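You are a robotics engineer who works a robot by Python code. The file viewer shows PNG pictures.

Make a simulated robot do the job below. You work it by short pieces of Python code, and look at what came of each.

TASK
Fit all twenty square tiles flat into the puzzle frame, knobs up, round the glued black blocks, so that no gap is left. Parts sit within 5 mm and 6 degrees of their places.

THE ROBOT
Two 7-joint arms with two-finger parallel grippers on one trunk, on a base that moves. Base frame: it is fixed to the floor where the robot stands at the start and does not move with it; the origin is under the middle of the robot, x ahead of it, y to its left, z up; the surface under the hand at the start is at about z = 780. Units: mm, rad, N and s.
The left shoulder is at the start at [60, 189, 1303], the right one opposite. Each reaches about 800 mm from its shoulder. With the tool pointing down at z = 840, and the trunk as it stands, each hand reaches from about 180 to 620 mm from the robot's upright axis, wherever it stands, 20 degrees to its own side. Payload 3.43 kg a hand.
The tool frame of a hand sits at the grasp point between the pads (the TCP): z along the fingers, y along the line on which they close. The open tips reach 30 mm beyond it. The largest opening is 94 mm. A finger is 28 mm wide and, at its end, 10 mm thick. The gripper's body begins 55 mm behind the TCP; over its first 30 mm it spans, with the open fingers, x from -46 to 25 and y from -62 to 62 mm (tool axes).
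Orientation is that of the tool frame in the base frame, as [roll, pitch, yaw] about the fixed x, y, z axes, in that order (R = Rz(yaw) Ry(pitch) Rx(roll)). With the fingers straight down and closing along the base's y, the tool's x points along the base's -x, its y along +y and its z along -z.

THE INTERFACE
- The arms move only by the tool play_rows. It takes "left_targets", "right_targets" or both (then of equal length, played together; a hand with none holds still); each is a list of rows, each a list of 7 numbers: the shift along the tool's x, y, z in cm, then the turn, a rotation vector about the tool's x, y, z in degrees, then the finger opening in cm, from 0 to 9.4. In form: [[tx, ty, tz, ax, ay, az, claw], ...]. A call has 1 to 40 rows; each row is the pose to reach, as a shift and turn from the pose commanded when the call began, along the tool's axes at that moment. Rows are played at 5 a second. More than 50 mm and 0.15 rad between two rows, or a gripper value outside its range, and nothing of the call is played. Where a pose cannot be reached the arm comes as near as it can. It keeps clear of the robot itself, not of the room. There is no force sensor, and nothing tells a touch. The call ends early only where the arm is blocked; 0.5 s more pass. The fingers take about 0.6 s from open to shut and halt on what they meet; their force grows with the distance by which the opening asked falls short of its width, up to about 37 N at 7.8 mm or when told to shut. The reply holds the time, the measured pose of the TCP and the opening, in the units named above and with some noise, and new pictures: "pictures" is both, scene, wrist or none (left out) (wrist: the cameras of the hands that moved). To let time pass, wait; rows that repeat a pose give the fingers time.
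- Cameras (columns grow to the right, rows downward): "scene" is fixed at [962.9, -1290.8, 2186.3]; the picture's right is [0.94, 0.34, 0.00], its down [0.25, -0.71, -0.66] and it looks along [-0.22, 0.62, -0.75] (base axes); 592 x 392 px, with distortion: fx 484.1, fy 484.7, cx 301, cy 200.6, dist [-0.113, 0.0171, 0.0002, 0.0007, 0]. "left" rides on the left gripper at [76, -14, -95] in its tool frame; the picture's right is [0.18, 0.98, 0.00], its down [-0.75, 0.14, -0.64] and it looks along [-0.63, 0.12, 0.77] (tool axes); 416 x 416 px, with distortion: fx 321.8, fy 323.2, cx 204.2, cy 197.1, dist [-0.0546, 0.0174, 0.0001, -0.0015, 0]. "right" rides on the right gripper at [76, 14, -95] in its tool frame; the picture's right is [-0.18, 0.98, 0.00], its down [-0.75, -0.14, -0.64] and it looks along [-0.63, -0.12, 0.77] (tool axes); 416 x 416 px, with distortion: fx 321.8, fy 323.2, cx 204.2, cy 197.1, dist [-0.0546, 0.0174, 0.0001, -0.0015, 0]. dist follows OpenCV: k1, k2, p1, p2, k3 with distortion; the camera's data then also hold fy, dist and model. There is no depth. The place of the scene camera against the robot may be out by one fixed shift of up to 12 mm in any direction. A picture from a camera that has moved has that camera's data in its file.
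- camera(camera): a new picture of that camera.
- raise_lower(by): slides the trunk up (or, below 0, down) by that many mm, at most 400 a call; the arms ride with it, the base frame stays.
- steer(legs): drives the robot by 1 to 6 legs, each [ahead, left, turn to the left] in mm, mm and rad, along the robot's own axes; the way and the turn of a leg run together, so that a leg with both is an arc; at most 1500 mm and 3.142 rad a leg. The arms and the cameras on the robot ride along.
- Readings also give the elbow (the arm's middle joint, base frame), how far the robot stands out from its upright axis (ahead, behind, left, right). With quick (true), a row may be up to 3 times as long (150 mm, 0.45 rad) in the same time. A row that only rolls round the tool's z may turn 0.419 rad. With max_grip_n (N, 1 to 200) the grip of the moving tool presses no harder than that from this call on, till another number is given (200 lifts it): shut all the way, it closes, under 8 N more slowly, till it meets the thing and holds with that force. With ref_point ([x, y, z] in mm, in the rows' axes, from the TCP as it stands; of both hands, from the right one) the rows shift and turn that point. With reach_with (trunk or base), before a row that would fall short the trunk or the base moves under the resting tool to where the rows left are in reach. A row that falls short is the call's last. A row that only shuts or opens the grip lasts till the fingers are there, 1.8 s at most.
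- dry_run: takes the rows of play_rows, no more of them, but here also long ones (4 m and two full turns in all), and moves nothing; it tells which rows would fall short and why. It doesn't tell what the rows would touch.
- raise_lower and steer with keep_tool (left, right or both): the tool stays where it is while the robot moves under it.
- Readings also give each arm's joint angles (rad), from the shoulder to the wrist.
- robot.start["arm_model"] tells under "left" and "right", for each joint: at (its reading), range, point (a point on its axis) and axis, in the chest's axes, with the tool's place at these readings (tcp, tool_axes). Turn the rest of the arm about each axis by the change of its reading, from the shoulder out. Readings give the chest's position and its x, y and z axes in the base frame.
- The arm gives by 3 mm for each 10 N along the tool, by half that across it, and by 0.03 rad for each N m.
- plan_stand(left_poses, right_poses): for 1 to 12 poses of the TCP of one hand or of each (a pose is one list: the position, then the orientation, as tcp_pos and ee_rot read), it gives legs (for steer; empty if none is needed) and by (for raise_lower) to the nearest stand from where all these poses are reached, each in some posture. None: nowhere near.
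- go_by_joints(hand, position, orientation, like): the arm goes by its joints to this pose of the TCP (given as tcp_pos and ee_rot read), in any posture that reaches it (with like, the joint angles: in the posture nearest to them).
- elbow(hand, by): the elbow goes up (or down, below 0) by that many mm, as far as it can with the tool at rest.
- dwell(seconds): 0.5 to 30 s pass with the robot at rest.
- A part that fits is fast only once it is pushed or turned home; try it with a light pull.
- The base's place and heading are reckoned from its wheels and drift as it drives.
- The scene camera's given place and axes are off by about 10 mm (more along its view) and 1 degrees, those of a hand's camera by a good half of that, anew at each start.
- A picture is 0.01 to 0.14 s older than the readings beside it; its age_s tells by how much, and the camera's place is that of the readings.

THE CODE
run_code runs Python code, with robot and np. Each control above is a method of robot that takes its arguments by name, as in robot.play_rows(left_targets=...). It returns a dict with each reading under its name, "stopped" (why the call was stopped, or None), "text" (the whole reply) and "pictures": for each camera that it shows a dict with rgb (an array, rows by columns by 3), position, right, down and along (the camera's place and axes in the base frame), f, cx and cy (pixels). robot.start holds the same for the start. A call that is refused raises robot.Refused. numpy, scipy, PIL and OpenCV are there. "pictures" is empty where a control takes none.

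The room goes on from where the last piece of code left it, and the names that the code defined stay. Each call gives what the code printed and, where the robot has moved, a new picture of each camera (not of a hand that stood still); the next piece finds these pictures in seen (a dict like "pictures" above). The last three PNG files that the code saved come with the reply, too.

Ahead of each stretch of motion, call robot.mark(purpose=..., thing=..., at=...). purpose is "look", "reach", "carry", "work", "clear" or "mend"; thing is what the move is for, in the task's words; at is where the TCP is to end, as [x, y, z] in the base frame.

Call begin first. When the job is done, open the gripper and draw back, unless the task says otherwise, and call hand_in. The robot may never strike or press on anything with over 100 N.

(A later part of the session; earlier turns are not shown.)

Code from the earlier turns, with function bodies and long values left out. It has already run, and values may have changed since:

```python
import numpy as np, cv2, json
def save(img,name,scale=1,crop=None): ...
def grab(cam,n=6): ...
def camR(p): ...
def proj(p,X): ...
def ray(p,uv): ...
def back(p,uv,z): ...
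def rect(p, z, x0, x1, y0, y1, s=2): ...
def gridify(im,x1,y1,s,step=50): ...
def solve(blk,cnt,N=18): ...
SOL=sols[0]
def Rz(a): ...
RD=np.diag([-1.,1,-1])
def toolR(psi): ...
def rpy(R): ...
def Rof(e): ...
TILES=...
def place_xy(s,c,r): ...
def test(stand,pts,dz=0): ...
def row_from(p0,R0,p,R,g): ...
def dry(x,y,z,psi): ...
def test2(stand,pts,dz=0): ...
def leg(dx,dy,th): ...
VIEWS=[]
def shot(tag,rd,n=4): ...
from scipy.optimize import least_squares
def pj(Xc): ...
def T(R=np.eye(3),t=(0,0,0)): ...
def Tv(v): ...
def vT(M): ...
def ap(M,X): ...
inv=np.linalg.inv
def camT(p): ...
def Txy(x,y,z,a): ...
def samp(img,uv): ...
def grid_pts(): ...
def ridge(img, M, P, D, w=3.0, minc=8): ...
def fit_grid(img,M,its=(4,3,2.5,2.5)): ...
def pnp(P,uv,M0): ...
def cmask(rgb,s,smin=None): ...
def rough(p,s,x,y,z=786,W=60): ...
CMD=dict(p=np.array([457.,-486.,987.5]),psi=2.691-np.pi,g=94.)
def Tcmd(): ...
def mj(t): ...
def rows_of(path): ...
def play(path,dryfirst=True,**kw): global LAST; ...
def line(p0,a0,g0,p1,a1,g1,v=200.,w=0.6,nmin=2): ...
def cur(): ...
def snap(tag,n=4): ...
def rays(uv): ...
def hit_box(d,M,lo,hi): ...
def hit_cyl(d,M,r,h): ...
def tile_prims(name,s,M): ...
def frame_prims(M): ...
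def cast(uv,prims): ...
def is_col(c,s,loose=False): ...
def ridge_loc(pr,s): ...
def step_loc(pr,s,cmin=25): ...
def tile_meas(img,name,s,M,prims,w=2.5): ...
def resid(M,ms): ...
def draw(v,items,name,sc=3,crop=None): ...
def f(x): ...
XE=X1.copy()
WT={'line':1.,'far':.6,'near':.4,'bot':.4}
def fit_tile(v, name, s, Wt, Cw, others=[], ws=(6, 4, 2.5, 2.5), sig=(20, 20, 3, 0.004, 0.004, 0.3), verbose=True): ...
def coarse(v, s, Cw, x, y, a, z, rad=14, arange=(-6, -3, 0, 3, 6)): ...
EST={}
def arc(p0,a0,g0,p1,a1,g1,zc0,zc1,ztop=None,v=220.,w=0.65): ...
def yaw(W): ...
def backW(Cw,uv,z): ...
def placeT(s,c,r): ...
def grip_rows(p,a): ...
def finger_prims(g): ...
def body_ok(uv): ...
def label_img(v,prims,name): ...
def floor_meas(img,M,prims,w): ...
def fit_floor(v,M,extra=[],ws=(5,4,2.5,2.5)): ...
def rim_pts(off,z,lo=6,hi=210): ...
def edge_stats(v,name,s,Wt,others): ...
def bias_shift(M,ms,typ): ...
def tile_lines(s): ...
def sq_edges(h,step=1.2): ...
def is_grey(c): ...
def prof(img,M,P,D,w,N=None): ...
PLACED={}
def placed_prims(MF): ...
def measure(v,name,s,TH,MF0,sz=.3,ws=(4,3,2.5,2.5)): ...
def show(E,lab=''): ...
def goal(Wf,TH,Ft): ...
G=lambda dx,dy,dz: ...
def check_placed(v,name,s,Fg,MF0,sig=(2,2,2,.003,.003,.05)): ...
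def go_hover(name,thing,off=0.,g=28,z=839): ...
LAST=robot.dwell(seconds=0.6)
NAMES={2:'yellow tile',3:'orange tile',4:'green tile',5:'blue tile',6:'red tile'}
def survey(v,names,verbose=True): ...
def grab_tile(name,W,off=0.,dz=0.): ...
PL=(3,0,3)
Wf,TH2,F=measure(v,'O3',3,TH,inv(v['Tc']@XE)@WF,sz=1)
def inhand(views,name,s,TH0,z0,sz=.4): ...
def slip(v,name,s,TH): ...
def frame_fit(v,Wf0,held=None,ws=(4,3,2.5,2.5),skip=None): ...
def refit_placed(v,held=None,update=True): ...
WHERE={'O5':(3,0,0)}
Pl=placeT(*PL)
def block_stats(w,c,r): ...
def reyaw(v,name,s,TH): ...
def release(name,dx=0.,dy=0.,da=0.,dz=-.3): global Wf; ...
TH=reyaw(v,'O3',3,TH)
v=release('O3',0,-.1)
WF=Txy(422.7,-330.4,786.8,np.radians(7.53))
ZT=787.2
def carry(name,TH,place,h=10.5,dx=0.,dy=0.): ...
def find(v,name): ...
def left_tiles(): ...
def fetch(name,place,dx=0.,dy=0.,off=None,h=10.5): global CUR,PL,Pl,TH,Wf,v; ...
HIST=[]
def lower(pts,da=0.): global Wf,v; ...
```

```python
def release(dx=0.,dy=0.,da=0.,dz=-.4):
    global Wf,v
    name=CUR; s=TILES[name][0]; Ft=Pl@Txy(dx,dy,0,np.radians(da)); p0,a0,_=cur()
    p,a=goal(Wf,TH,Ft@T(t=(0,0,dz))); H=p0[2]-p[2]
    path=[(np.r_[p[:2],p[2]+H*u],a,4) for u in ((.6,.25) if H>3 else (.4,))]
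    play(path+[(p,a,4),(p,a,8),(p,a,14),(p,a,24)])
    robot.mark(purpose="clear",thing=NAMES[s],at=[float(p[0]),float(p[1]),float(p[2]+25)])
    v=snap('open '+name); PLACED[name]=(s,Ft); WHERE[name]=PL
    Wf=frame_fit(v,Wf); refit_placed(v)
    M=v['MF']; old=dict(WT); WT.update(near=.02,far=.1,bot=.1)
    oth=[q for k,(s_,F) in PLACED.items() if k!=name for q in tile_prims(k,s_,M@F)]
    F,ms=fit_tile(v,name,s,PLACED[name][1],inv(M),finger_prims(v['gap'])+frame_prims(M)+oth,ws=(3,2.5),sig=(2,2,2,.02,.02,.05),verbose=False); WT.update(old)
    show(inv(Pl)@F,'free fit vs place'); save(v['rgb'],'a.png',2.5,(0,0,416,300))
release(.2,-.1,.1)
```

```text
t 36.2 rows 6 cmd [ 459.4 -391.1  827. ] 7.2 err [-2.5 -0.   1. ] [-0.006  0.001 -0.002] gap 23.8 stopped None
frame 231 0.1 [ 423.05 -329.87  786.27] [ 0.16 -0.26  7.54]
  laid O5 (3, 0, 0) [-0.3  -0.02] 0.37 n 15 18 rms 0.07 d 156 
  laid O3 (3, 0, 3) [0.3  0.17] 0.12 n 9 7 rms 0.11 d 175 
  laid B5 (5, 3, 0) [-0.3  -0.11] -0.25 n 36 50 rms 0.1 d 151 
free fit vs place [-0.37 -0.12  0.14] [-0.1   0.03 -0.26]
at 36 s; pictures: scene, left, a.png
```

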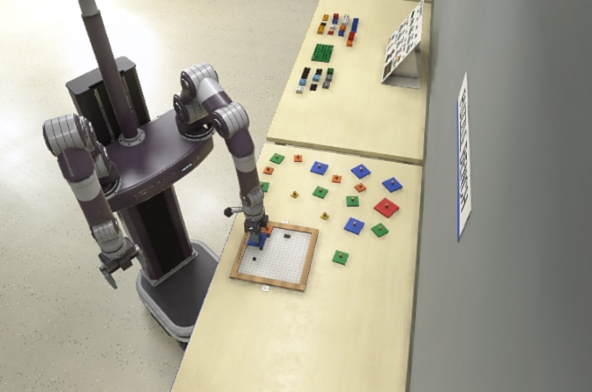

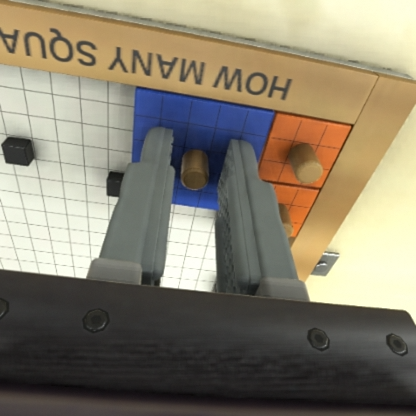

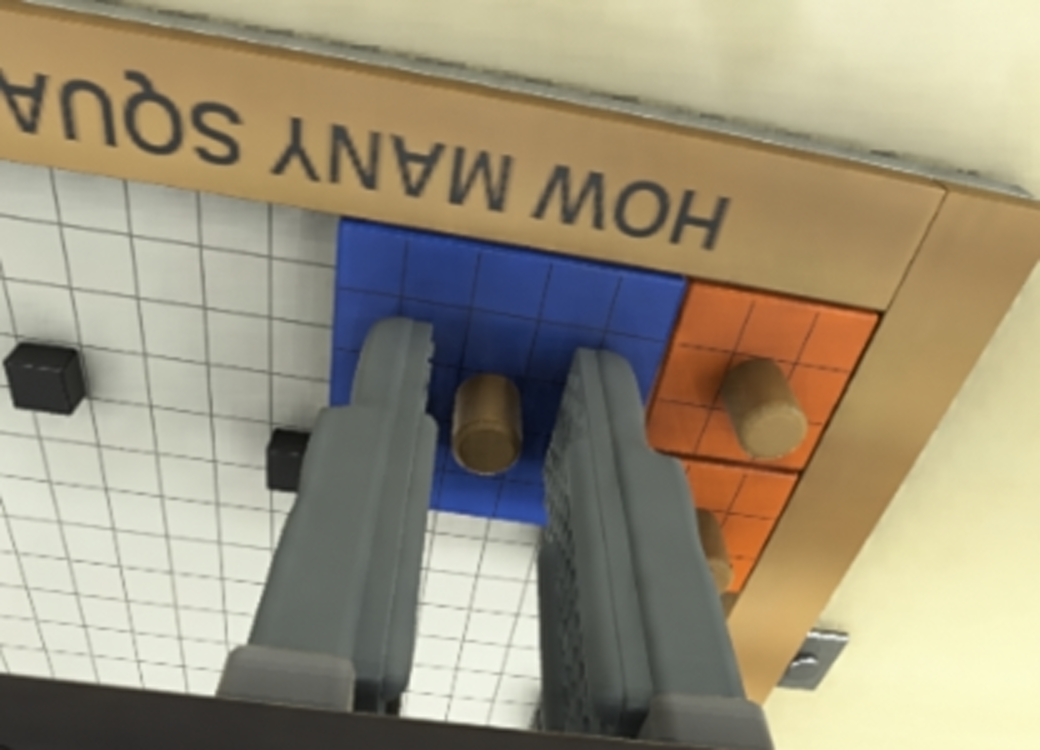

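```python
WF=Txy(422.5,-330.1,786.8,np.radians(7.55))
fetch('G6',(4,8,0),.2,-.05)
```

```text
t 38.7 rows 10 cmd [ 377.4 -146.1  838.8] 10.5 err [-3.6 -1.1  2.3] [ 0.001 -0.002 -0.001] gap 27.8 stopped None
coarse [ 3.7641e+02 -1.4409e+02  1.8000e-01  7.1000e-01]
G6 [ 379.22 -142.36  785.13] [-0.16  0.13 10.75] {'line': (97, 0.12), 'far': (55, 0.25), 'near': (32, 0.3), 'bot': (37, 0.07)}
t 40.7 rows 6 cmd [ 379.2 -142.4  818.1] 10.8 err [-0.4 -0.7  2.5] [-0.001  0.004 -0.005] gap 10.9 stopped None
G6 [ 377.83 -142.83  786.11] [-0.56  0.   10.51] {'line': (32, 0.11), 'far': (34, 0.17), 'near': (13, 0.38), 'bot': (36, 0.11)}
in tool [ 1.46 -0.2  32.02] [ 179.44   -0.   -179.76]
in hand [ 1.42 -0.17 32.1 ] [-0.29  0.02] yaw -0.13 z0 33.0 [('line', 32, 0.12), ('far', 34, 0.2), ('bot', 36, 0.1)]
t 43.7 rows 14 cmd [ 463.6 -445.6  837.4] 7.7 err [-0.9 -0.5 -0.9] [-0.001  0.005  0.002] gap 10.9 stopped None
frame 287 0.11 [ 422.87 -329.14  788.3 ] [ 0.03 -0.3   7.37]
in hand [ 1.38 -0.15 32.08] [-0.29  0.01] yaw -0.13 z0 33.0 [('line', 32, 0.13), ('far', 34, 0.24), ('bot', 37, 0.11), ('line', 30, 0.11), ('far', 26, 0.12), ('bot', 32, 0.21)]
  laid O5 (3, 0, 0) [-0.16 -0.08] 0.33 n 10 15 rms 0.08 d 192 
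  laid O3 (3, 0, 3) [0.3  0.07] 0.13 n 18 17 rms 0.08 d 208 (not used)
  laid B5 (5, 3, 0) [-0.29 -0.11] -0.23 n 80 88 rms 0.1 d 173 
vs place [ 0.21 -0.86  8.96] [-0.32  0.31  0.18]
at 44 s; pictures: scene, left, a.png
```

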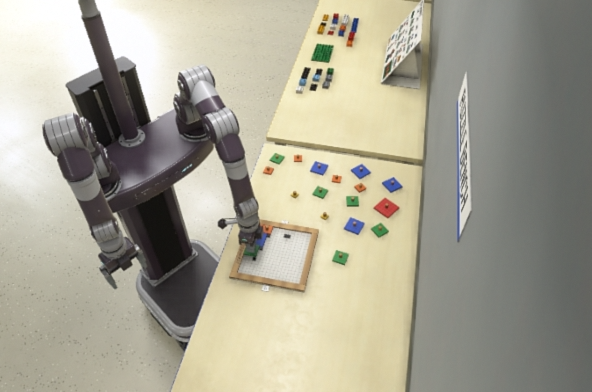

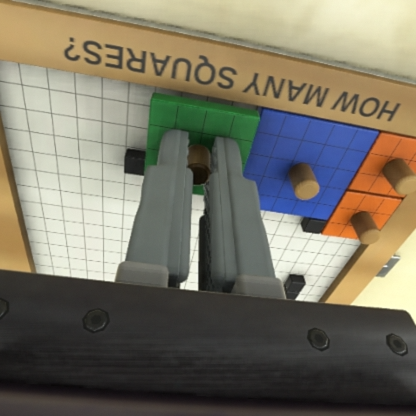

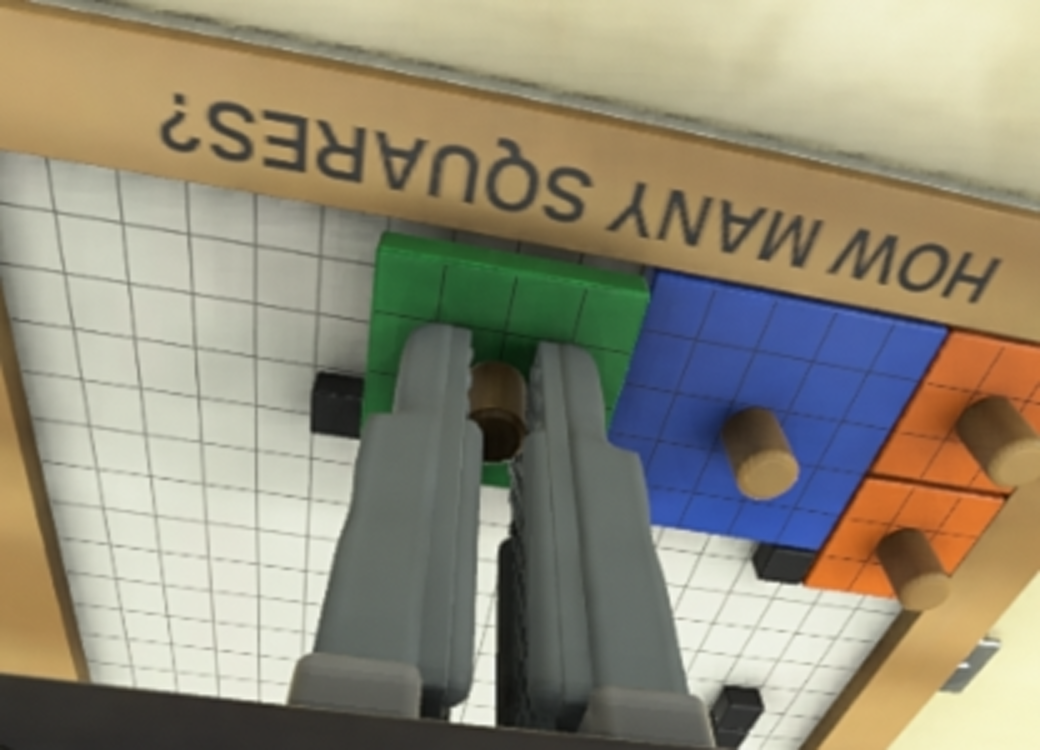

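```python
E=lower([(.25,-.05,9.0),(.25,-.05,8.2),(.25,-.05,6.8),(.25,-.05,4.5)])
```

```text
t 44.9 rows 4 cmd [ 463.6 -444.8  832.9] 7.5 err [-0.7 -0.1  1.4] [ 0.003  0.005 -0.001] gap 10.9 stopped None
frame 281 0.12 [ 421.78 -329.65  786.08] [-0.08 -0.3   7.68]
vs place [0.78 0.16 6.49] [-0.22  0.31 -0.3 ]
slip (30, 0.1)
at 45 s; pictures: scene, a.png
```

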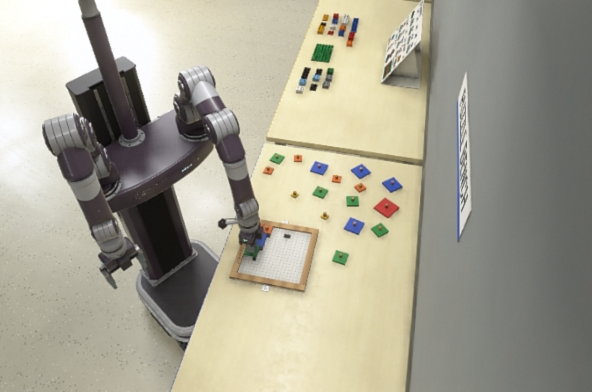

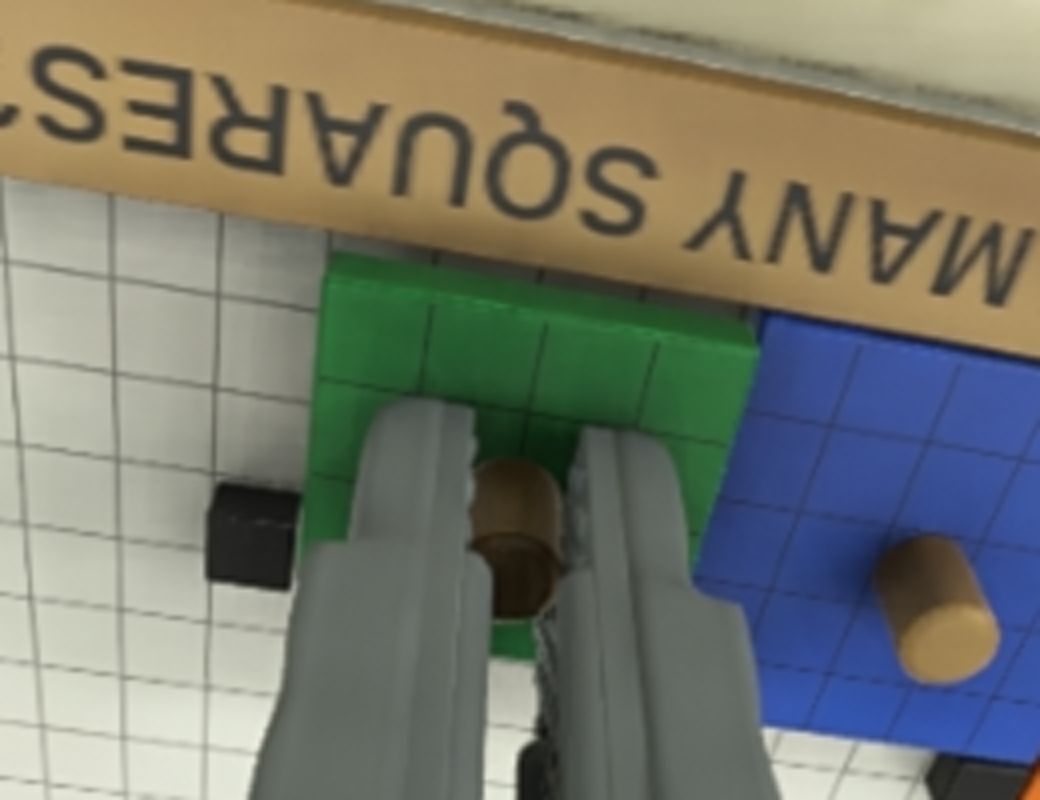

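```python
release(.3,0,-.1,dz=-.2)
```

```text
t 46.8 rows 6 cmd [ 463.2 -445.   826.3] 7.7 err [-0.4 -0.2  0.6] [ 0.007  0.003 -0.005] gap 23.8 stopped None
frame 258 0.11 [ 421.78 -330.26  785.38] [-0.4   0.    7.78]
  laid O5 (3, 0, 0) [-0.26 -0.04] 0.42 n 11 14 rms 0.07 d 185 
  laid O3 (3, 0, 3) [0.25 0.11] 0.16 n 17 17 rms 0.13 d 202 (not used)
  laid B5 (5, 3, 0) [-0.32 -0.03] -0.2 n 66 71 rms 0.09 d 165 
  laid G6 (4, 8, 0) [0.77 0.5 ] 0.76 n 14 25 rms 0.09 d 149 
free fit vs place [0.69 0.49 0.15] [ 0.15 -0.05  0.78]
at 47 s; pictures: scene, left, a.png
```

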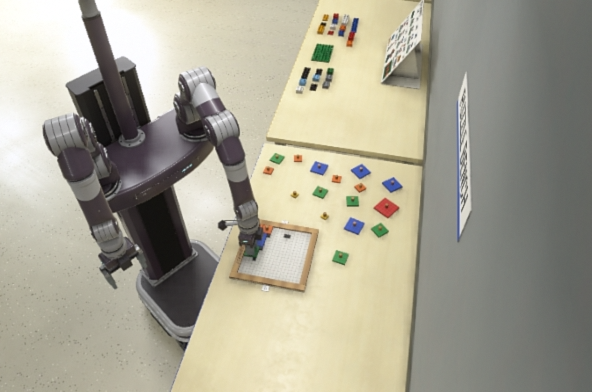

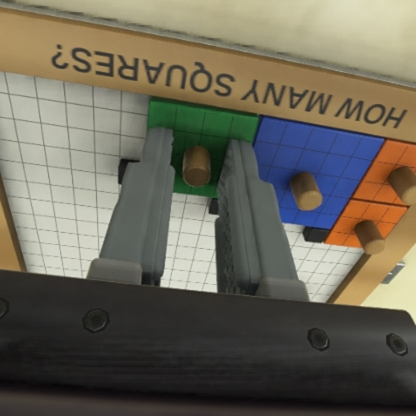

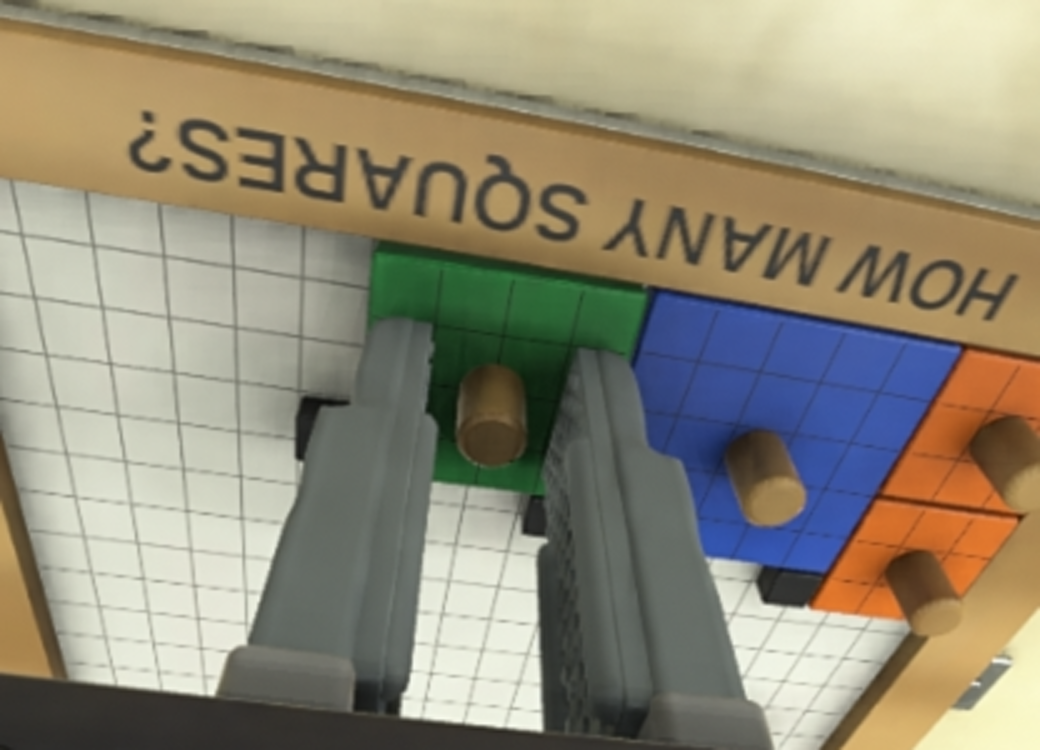

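```python
WF=Txy(422.3,-329.8,786.7,np.radians(7.58)); ZT=786.8
print({k:np.round(np.r_[EST[k][:3,3],np.degrees(yaw(EST[k]))],1).tolist() for k in left_tiles()})
def grab_tile(name,W,off=0.,dz=0.):
    s=TILES[name][0]; a=yaw(W); pg=np.r_[W[:2,3]+off*np.array([np.cos(a),np.sin(a)]),.6*W[2,3]+.4*ZT+33+dz]
    robot.mark(purpose="reach",thing=NAMES[s],at=list(map(float,pg)))
    p0,a0,g0=cur(); mid=lambda u,w_:np.r_[p0[:2]+(pg-p0)[:2]*u,p0[2]+(pg-p0)[2]*w_]
    play([(mid(.7,.25),a0+(a-a0)*.7,g0),(mid(1,.75),a,24),(pg,a,19),(pg,a,13),(pg,a,4),(pg,a,4)])
    v=snap('grip '+name)
    Wg,ms=fit_tile(v,name,s,W,v['Tc']@XE,finger_prims(v['gap']),sig=(5,5,2,.003,.003,.1),verbose=False); TH=inv(v['Tc'])@Wg
    return v,TH
fetch('O6',(3,12,0),.2,0.)
```

```text
{'B1': [860.8, 36.7, 787.4, -39.8], 'R1': [866.1, -88.0, 787.4, -25.0], 'G1': [868.1, -201.0, 787.4, -39.0], 'B2': [774.4, -214.1, 787.4, -8.1], 'G2': [766.7, -365.6, 787.4, -2.0], 'B3': [724.0, 67.2, 787.4, -35.5], 'O1': [745.3, -21.7, 787.4, -37.7], 'G3': [735.3, -98.9, 787.4, 19.2], 'Y1': [655.0, -205.0, 787.4, -18.4], 'O2': [643.4, -8.8, 787.4, 7.2], 'G4': [605.4, -96.3, 785.9, -7.9], 'B4': [558.6, 26.7, 787.4, -3.1], 'Y2': [512.7, -141.3, 787.2, -18.6], 'O4': [459.4, 45.1, 787.2, 19.4], 'G5': [376.1, 21.6, 787.4, -8.1], 'O6': [368.8, -52.9, 787.2, 2.1]}
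t 49.9 rows 13 cmd [372.8 -52.8 838.4] 2.1 err [-1.9 -0.1  0.7] [ 0.001  0.005 -0.   ] gap 28.3 stopped None
coarse [ 3.6728e+02 -5.4430e+01  4.0000e-02  8.8000e-01]
O6 [368.88 -54.34 787.03] [-0.01 -0.06  1.83] {'line': (38, 0.1), 'far': (65, 0.13), 'near': (23, 0.25), 'bot': (27, 0.2)}
t 51.9 rows 6 cmd [372.9 -54.2 819.9] 1.8 err [-1.  -1.   0.1] [ 0.001  0.002 -0.   ] gap 10.2 stopped None
in hand [ 5.65 -0.27 32.25] [0.01 0.01] yaw 0.06 z0 33.0 [('line', 12, 0.08), ('far', 16, 0.17), ('bot', 27, 0.07)]
t 55.7 rows 17 cmd [ 467.3 -487.   837.5] 7.5 err [-1.6 -0.4  1.1] [ 0.003  0.002 -0.004] gap 10.2 stopped None
frame 216 0.11 [ 422.53 -330.26  785.73] [-0.16 -0.15  7.59]
in hand [ 5.74 -0.29 31.94] [0.02 0.  ] yaw 0.08 z0 33.0 [('line', 12, 0.1), ('far', 16, 0.14), ('bot', 27, 0.13), ('line', 12, 0.08), ('far', 9, 0.44), ('bot', 26, 0.14)]
  laid O3 (3, 0, 3) [0.23 0.05] 0.44 n 11 6 rms 0.36 d 235 (not used)
  laid B5 (5, 3, 0) [-0.26  0.02] -0.24 n 85 86 rms 0.09 d 194 
  laid G6 (4, 8, 0) [0.84 0.53] 0.72 n 41 43 rms 0.09 d 168 
vs place [-0.03  0.41 11.28] [0.18 0.15 0.01]
at 56 s; pictures: scene, left, a.png
```

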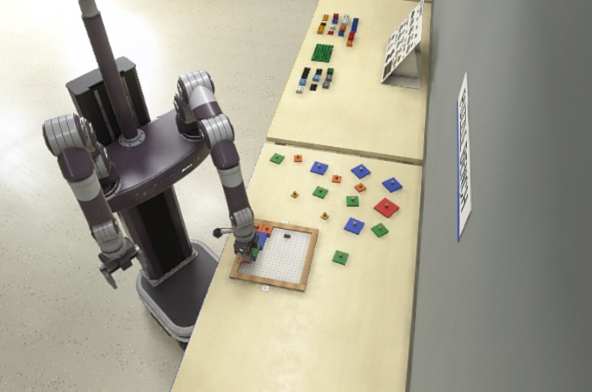

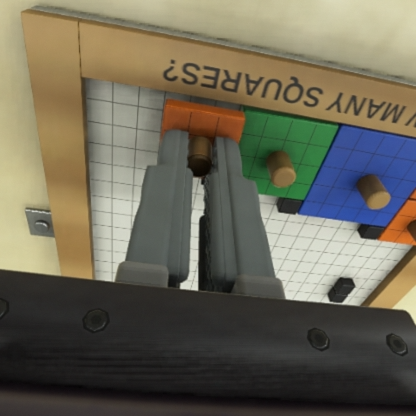

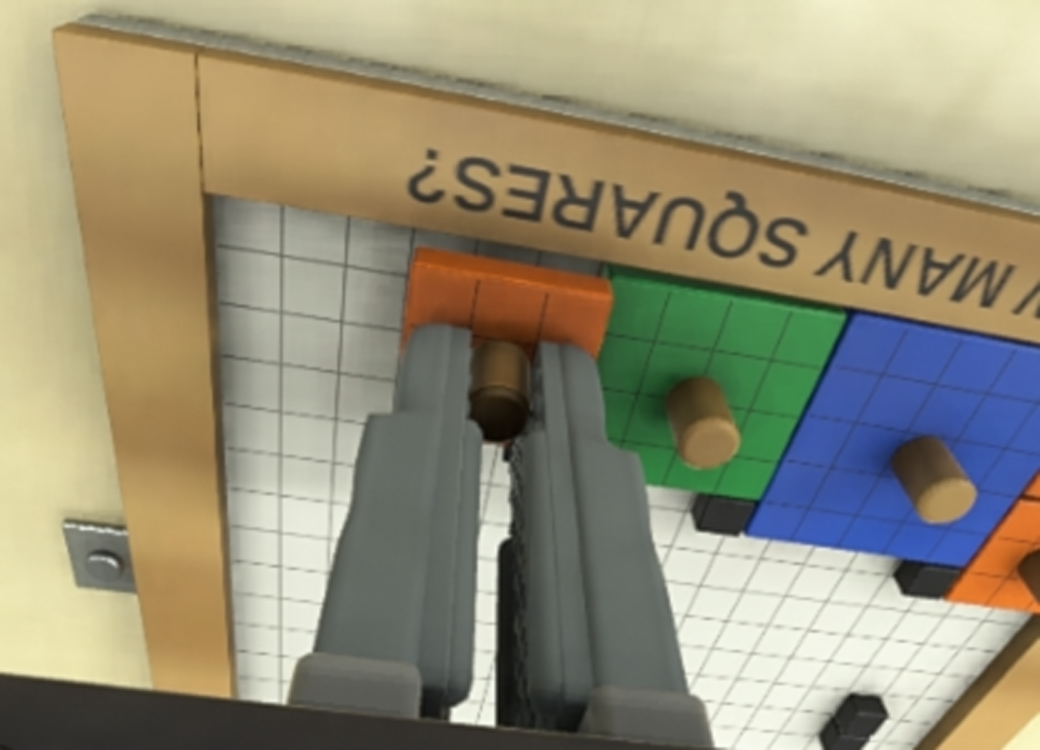

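```python
def inhand(views,name,s,TH0,z0,sz=.4):
    a0=np.arctan2(TH0[1,0],-TH0[0,0]); base=T(RD@Rz(a0),[TH0[0,3]+(TH0[2,3]-z0)*.55,TH0[1,3],z0]); x=np.zeros(6); sig=np.array([3,1,sz,.003,.004,.05]); Ci=inv(XE)
    for w in (3,2.5,2.5):
        M=Ci@base@Tv(x); MS=[]
        for v in views:
            ms=tile_meas(v['rgbf'],name,s,M,tile_prims(name,s,M)+finger_prims(v['gap']),w); MS+=[(k,bias_shift(M,m,k)) for k,m in ms.items() if k=='line' or (k!='near' and 'MF' not in v)]
        f=lambda x:np.r_[np.concatenate([resid(Ci@base@Tv(x),m)*WT[k] for k,m in MS])/.22,x/sig]
        x=least_squares(f,x,loss='soft_l1',f_scale=1.5,x_scale=[1,1,1,.01,.01,.01]).x
    TH=base@Tv(x); print('in hand',np.round(TH[:3,3],2),np.round(np.degrees(x[3:5]),2),'yaw',round(np.degrees(a0+x[5]),2),'z0',round(z0,2),[(k,len(m[0]),round(float(np.sqrt(np.mean(resid(Ci@TH,m)**2))),2)) for k,m in MS if len(m[0])])
    return TH
TH=inhand(VIEWS[-2:],CUR,3,TH,32.9,.4); show(inv(Pl)@inv(Wf)@Tcmd()@TH,'vs place')
E=lower([(.2,.2,9.5),(.2,.2,7.8),(.2,.2,5.8),(.2,.2,3.)])
```

```text
in hand [ 5.6  -0.25 32.37] [0.02 0.01] yaw 0.09 z0 32.9 [('line', 12, 0.07), ('far', 16, 0.19), ('bot', 27, 0.07), ('line', 12, 0.05)]
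vs place [ 0.1   0.44 10.86] [0.18 0.16 0.02]
t 56.9 rows 4 cmd [ 467.4 -487.2  829.6] 7.5 err [-2.   0.  -0.4] [ 0.003  0.002 -0.003] gap 10.2 stopped None
frame 196 0.12 [ 422.4  -329.79  787.38] [-0.17 -0.15  7.6 ]
vs place [ 0.23 -0.28  1.31] [ 0.2   0.17 -0.01]
slip (12, 0.06)
at 57 s; pictures: scene, left, a.png
```

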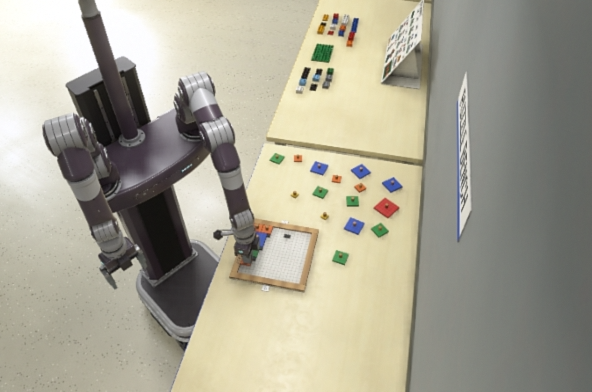

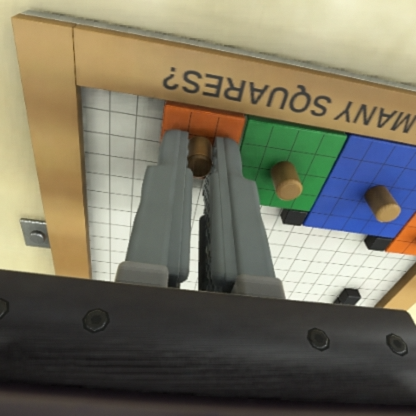

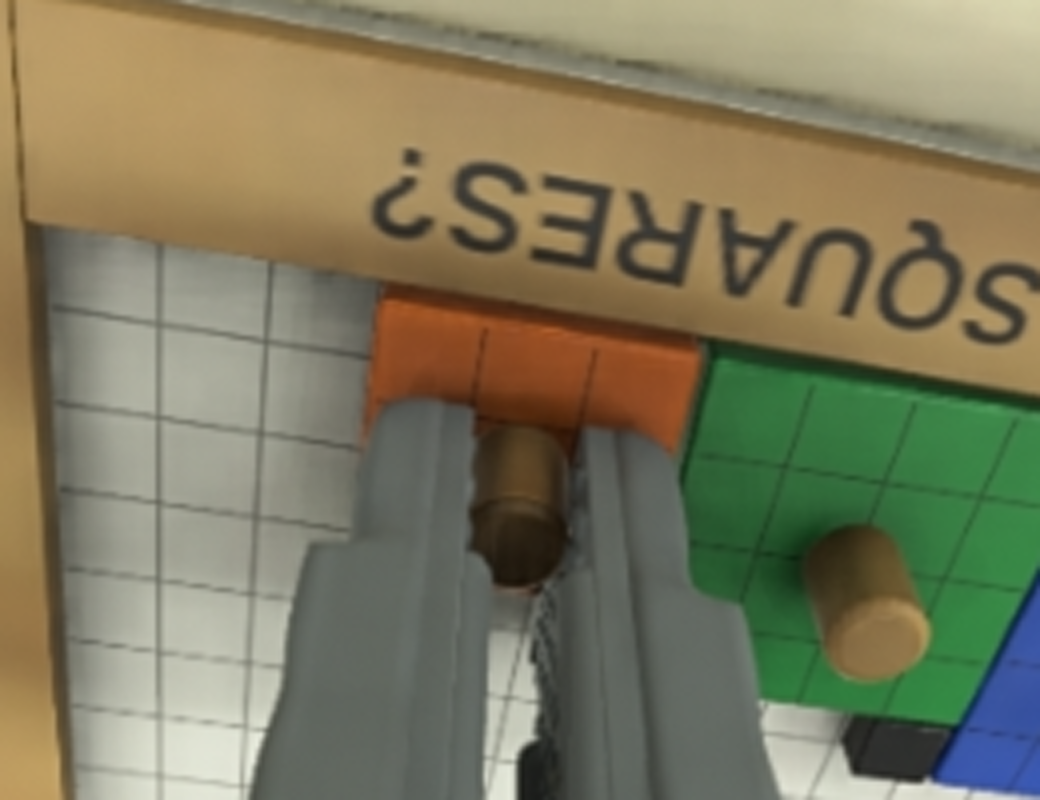

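```python
release(.0,1.2,0)
```

```text
t 58.8 rows 5 cmd [ 467.  -485.8  827.9] 7.5 err [-3.3 -1.9 -0.5] [ 0.003  0.002 -0.002] gap 23.7 stopped None
frame 176 0.11 [ 423.66 -328.81  786.92] [-0.24 -0.08  7.54]
  laid O3 (3, 0, 3) [ 0.23 -0.08] 0.6 n 9 5 rms 0.09 d 230 (not used)
  laid B5 (5, 3, 0) [-0.28 -0.05] -0.23 n 77 79 rms 0.09 d 188 
  laid G6 (4, 8, 0) [0.83 0.49] 0.74 n 32 33 rms 0.09 d 160 
  laid O6 (3, 12, 0) [-0.36  0.67] 0.89 n 6 14 rms 0.34 d 148 
free fit vs place [-0.46  0.44  0.42] [ 0.27 -0.29  0.06]
at 59 s; pictures: scene, left, a.png
```

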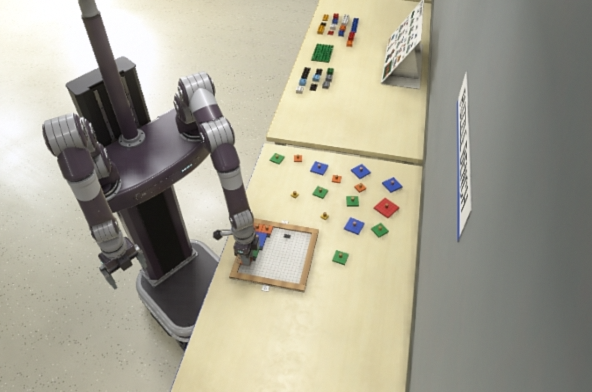

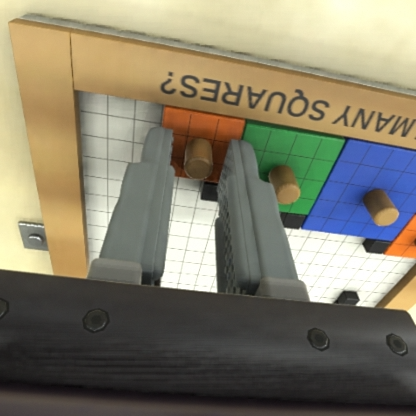

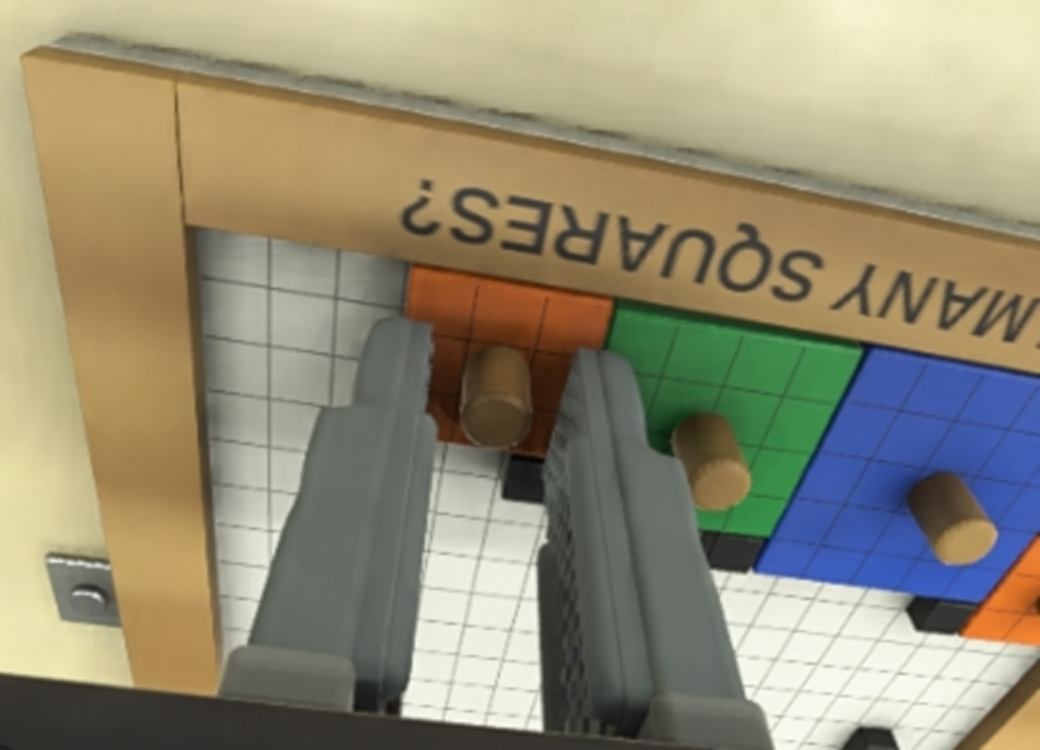

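```python
PLACED['O6']=(3,placeT(3,12,0)@Txy(-.3,.45,0,0))
fetch('O4',(3,15,0),1.5,.5)
```

```text
t 62.6 rows 16 cmd [463.2  46.4 838.4] 19.4 err [-1.4  0.9  0.2] [-0.002  0.    -0.005] gap 27.9 stopped None
coarse [4.5738e+02 5.0110e+01 3.4000e-01 8.5000e-01]
O4 [458.63  51.31 787.32] [ 0.   -0.11 19.82] {'line': (36, 0.1), 'far': (36, 0.1), 'near': (25, 0.26), 'bot': (28, 0.19)}
t 64.5 rows 6 cmd [462.4  52.7 820.1] 19.8 err [-0.7  0.9 -1.9] [-0.001 -0.001 -0.002] gap 10.6 stopped None
in hand [ 4.67 -0.15 30.81] [-0.04  0.03] yaw -0.66 z0 33.0 [('line', 10, 0.1), ('far', 14, 0.21), ('bot', 24, 0.11)]
t 68.7 rows 20 cmd [ 472.3 -522.2  836. ] 8.2 err [-0.9  0.2 -0.2] [0.003 0.003 0.004] gap 10.6 stopped None
frame 205 0.11 [ 422.57 -329.68  786.82] [-0.18 -0.25  7.33]
in hand [ 4.65 -0.14 30.85] [-0.05  0.03] yaw -0.67 z0 33.0 [('line', 10, 0.07), ('far', 14, 0.23), ('bot', 24, 0.11), ('line', 10, 0.06)]
  laid B5 (5, 3, 0) [-0.26 -0.07] -0.16 n 43 36 rms 0.07 d 215 (not used)
  laid G6 (4, 8, 0) [0.83 0.5 ] 0.74 n 52 52 rms 0.08 d 181 
  laid O6 (3, 12, 0) [-0.29  0.49] -0.14 n 13 12 rms 0.07 d 161 
vs place [2.18 0.47 9.62] [0.13 0.27 0.24]
at 69 s; pictures: scene, left, a.png
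```

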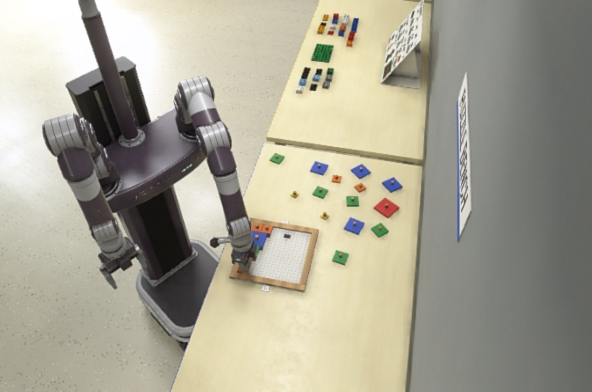

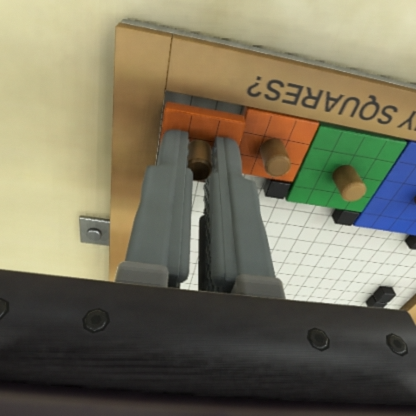

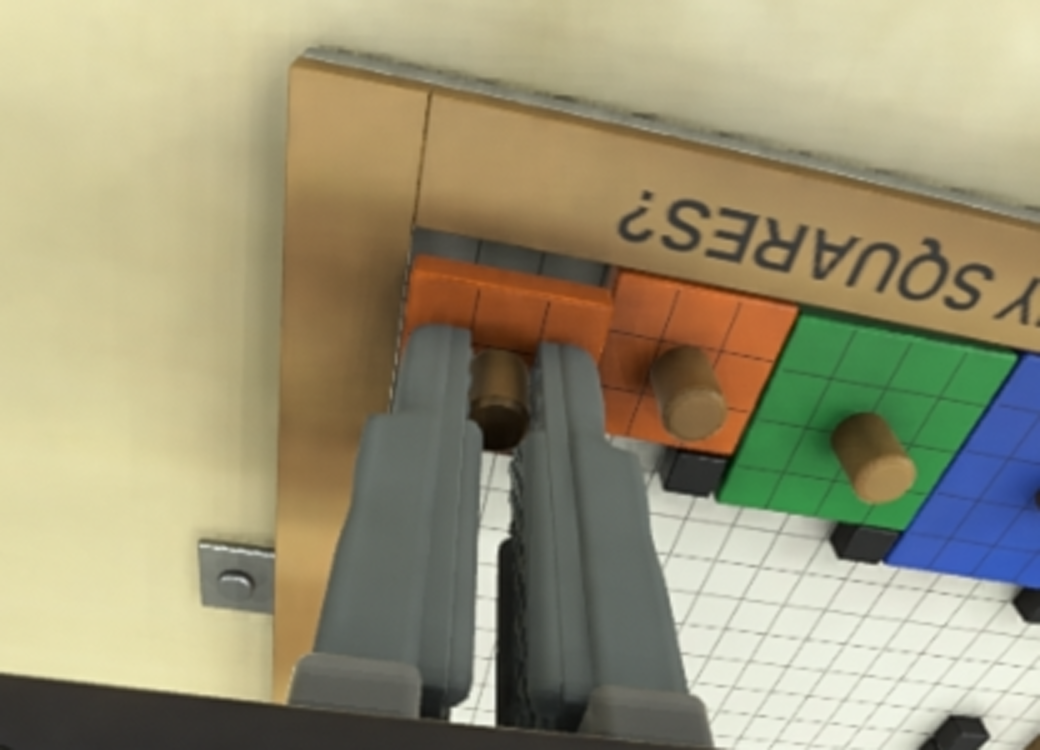

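```python
E=lower([(1.9,.5,7.8),(1.7,.5,5.8),(1.4,.5,3.6),(.4,.5,2.)])
```

```text
t 70.5 rows 4 cmd [ 470.6 -522.4  828.4] 8.0 err [-0.8  0.   0.4] [ 0.002  0.004 -0.001] gap 10.6 stopped None
frame 174 0.11 [ 422.16 -330.68  786.79] [-0.2  -0.21  7.65]
vs place [-0.18  1.33  1.98] [ 0.15  0.24 -0.32]
slip (10, 0.05)
at 71 s; pictures: scene, left, a.png
```

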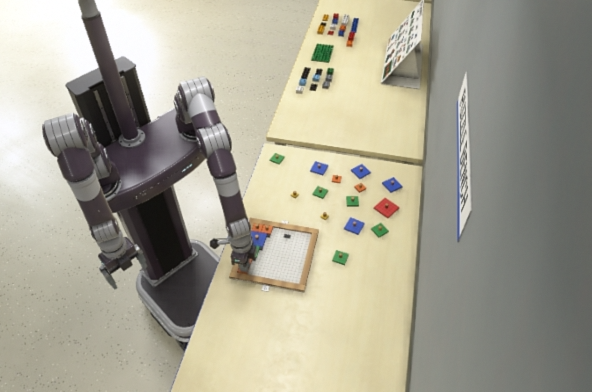

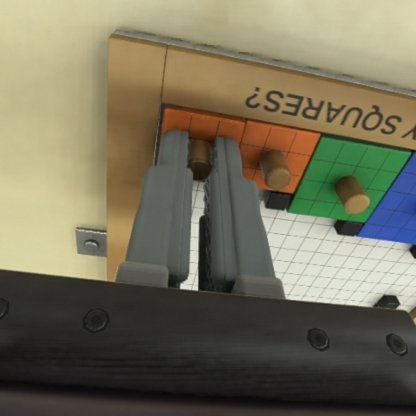

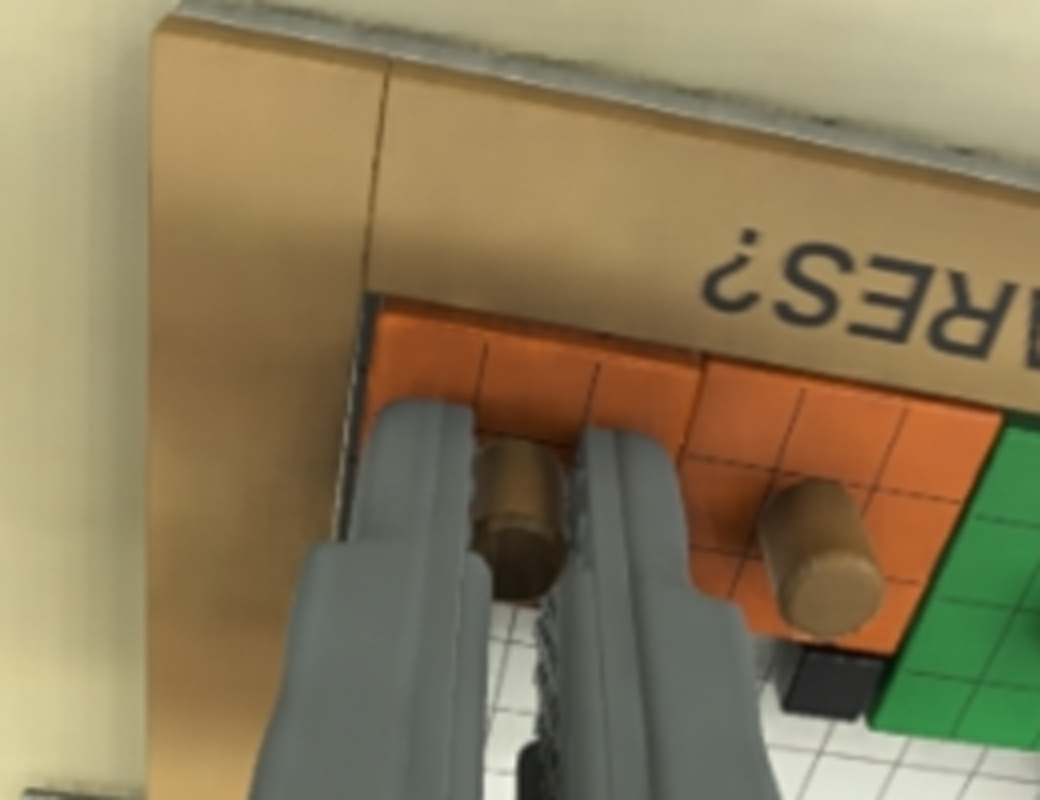

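```python
def release(dx=0.,dy=0.,da=0.,dz=-.2):
    global Wf,v
    name=CUR; s=TILES[name][0]; Ft=Pl@Txy(dx,dy,0,np.radians(da)); p0,a0,_=cur()
    p,a=goal(Wf,TH,Ft@T(t=(0,0,dz))); H=p0[2]-p[2]
    path=[(np.r_[p[:2],p[2]+H*u],a,4) for u in ((.6,.25) if H>3 else (.4,))]
    play(path+[(p,a,4),(p,a,10),(p,a,15),(p+[0,0,1.5],a,19),(p+[0,0,6],a,24)])
    robot.mark(purpose="clear",thing=NAMES[s],at=[float(p[0]),float(p[1]),float(p[2]+25)])
    v=snap('open '+name); PLACED[name]=(s,Ft); WHERE[name]=PL
    Wf=frame_fit(v,Wf,ws=(5,4,2.5,2.5))
    M=v['MF']; old=dict(WT); WT.update(near=.02,far=.1,bot=.1)
    oth=[q for k,(s_,F) in PLACED.items() if k!=name for q in tile_prims(k,s_,M@F)]
    F,ms=fit_tile(v,name,s,PLACED[name][1],inv(M),finger_prims(v['gap'])+frame_prims(M)+oth,ws=(4,3,2.5),sig=(2,2,2,.02,.02,.05),verbose=False); WT.update(old)
    show(inv(Pl)@F,'free fit vs place'); PLACED[name]=(s,Txy(F[0,3]+.55*(F[2,3]-8),F[1,3],8,yaw(F))); refit_placed(v); save(v['rgb'],'a.png',2.5,(0,0,416,300))
_gt=grab_tile
def grab_tile(name,W,off=0.,dz=.8): return _gt(name,W,off,dz)
release(0,.5,0,dz=0)
```

```text
t 72.3 rows 6 cmd [ 470.8 -523.2  832.4] 8.3 err [-1.1  1.9 -0.4] [0.    0.002 0.   ] gap 23.7 stopped None
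frame 214 0.12 [ 422.35 -331.75  786.96] [ 0.02 -0.27  7.42]
free fit vs place [0.12 0.98 0.44] [0.04 0.3  0.43]
  laid B5 (5, 3, 0) [-0.24 -0.03] -0.19 n 44 37 rms 0.08 d 213 (not used)
  laid G6 (4, 8, 0) [0.83 0.51] 0.75 n 52 50 rms 0.08 d 179 
  laid O6 (3, 12, 0) [-0.39  0.5 ] -0.4 n 8 12 rms 0.06 d 158 
  laid O4 (3, 15, 0) [0.37 1.02] 0.38 n 8 14 rms 0.07 d 152
at 72 s; pictures: scene, left, a.png
```

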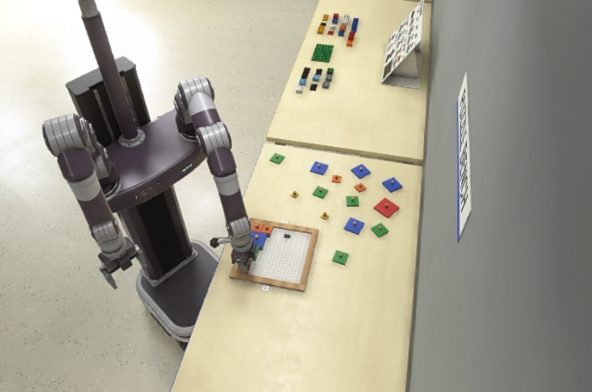

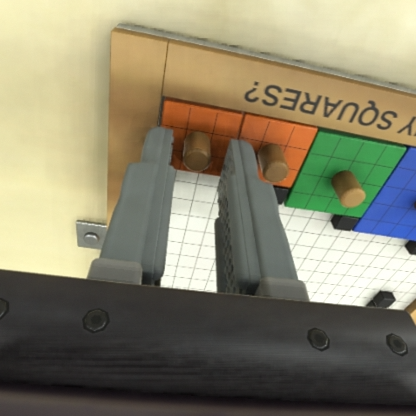

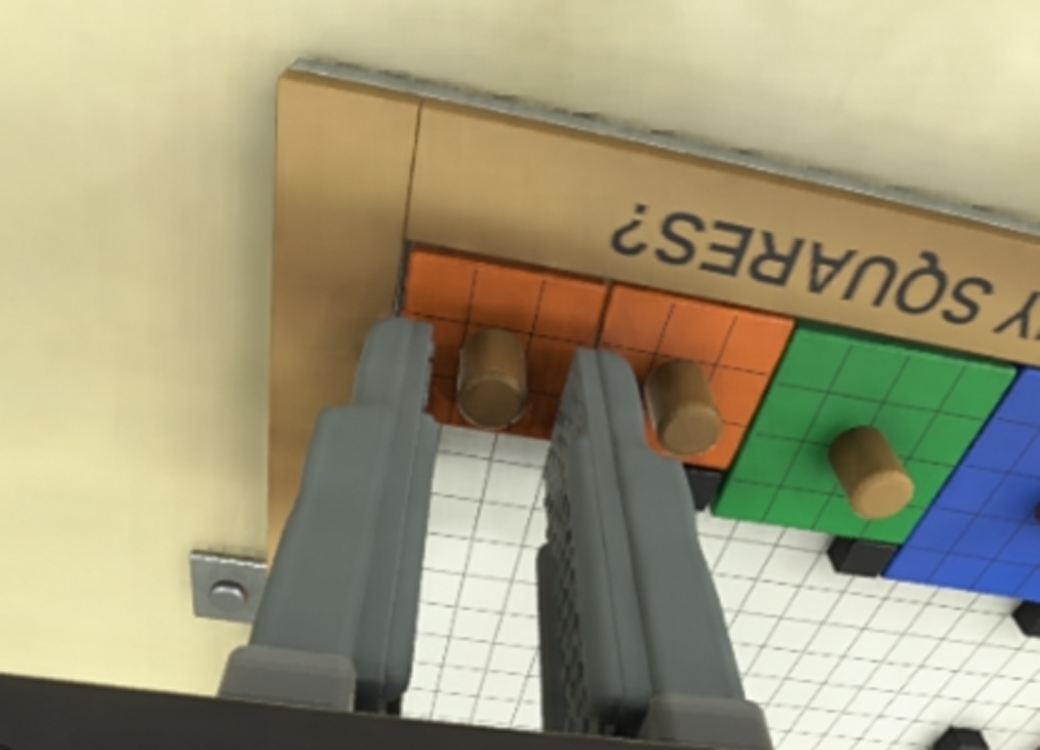

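```python
WF=Txy(422.4,-330.0,786.7,np.radians(7.55))
fetch('G5',(4,0,6),.1,-1.5)
```

```text
t 76.4 rows 17 cmd [377.5  22.6 838.4] -8.6 err [1.2 2.1 0.9] [ 0.002 -0.001  0.   ] gap 26.6 stopped None
coarse [ 3.7247e+02  2.1100e+01 -1.5000e-01  7.3000e-01]
G5 [374.21  20.92 786.28] [-0.16 -0.07 -8.67] {'line': (90, 0.11), 'far': (63, 0.14), 'near': (28, 0.23), 'bot': (37, 0.21)}
t 79.0 rows 6 cmd [374.2  20.9 820.3] -8.7 err [-0.9 -0.5  1.4] [0.001 0.002 0.003] gap 10.3 stopped None
in hand [-1.87 -0.26 33.76] [-0.09 -0.16] yaw 0.19 z0 33.0 [('line', 32, 0.12), ('far', 32, 0.12), ('bot', 37, 0.18)]
t 82.6 rows 16 cmd [ 519.1 -342.6  839. ] 7.4 err [-0.6 -1.   0.1] [0.001 0.002 0.003] gap 10.3 stopped None
frame 296 0.11 [ 422.73 -329.01  786.1 ] [-0.1  -0.22  7.38]
in hand [-1.87 -0.26 33.72] [-0.13 -0.1 ] yaw 0.16 z0 33.0 [('line', 32, 0.14), ('far', 32, 0.12), ('bot', 37, 0.16), ('line', 27, 0.09)]
  laid O3 (3, 0, 3) [0.37 0.24] 0.16 n 23 21 rms 0.09 d 145 
  laid B5 (5, 3, 0) [-0.28 -0.02] -0.2 n 36 43 rms 0.08 d 142 
vs place [-0.2  -2.18 10.72] [-0.03  0.12  0.14]
at 83 s; pictures: scene, left, a.png
```

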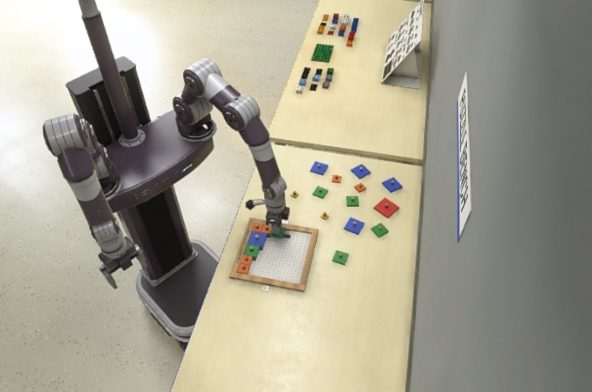

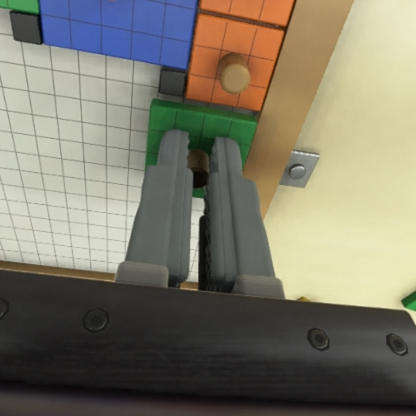

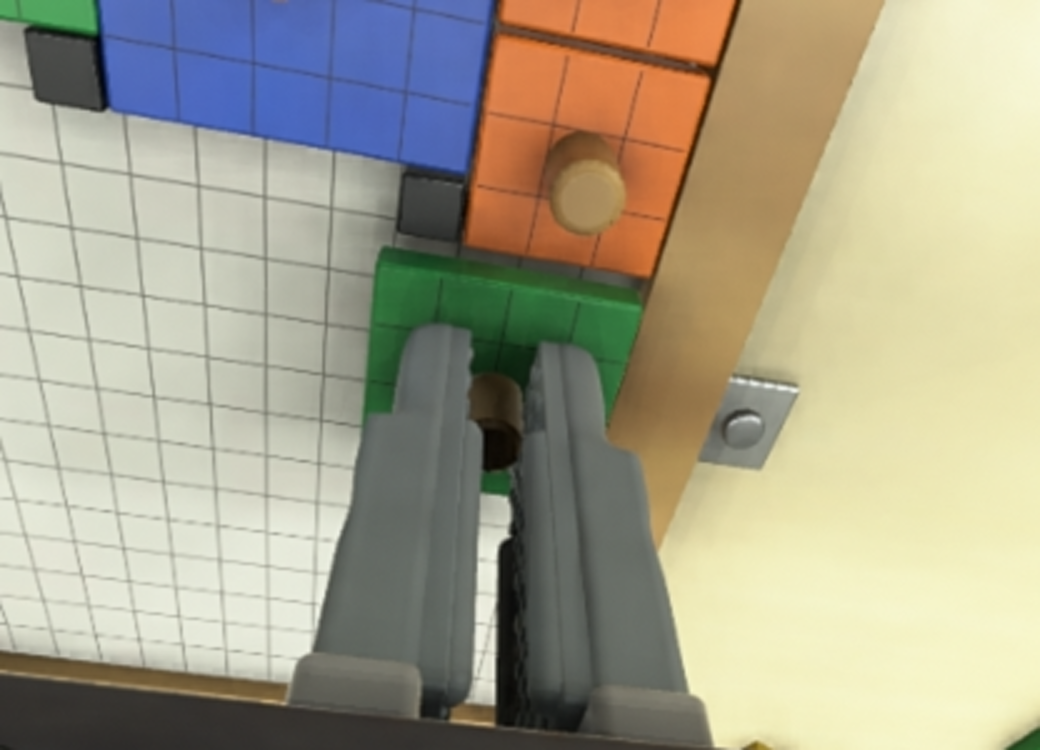

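```python
E=lower([(.15,-2,9.3),(.15,-1.8,7.8),(.15,-1.6,5.8),(.15,-.8,3.)])
```

```text
t 84.0 rows 4 cmd [ 519.3 -341.2  831.2] 7.2 err [-1.6 -0.6 -1. ] [ 0.002  0.002 -0.002] gap 10.3 stopped None
frame 269 0.11 [ 423.08 -330.8   786.88] [-0.14 -0.24  7.74]
vs place [-0.12  0.41  2.19] [ 0.    0.13 -0.36]
slip (28, 0.13)
at 84 s; pictures: scene, left, a.png
```

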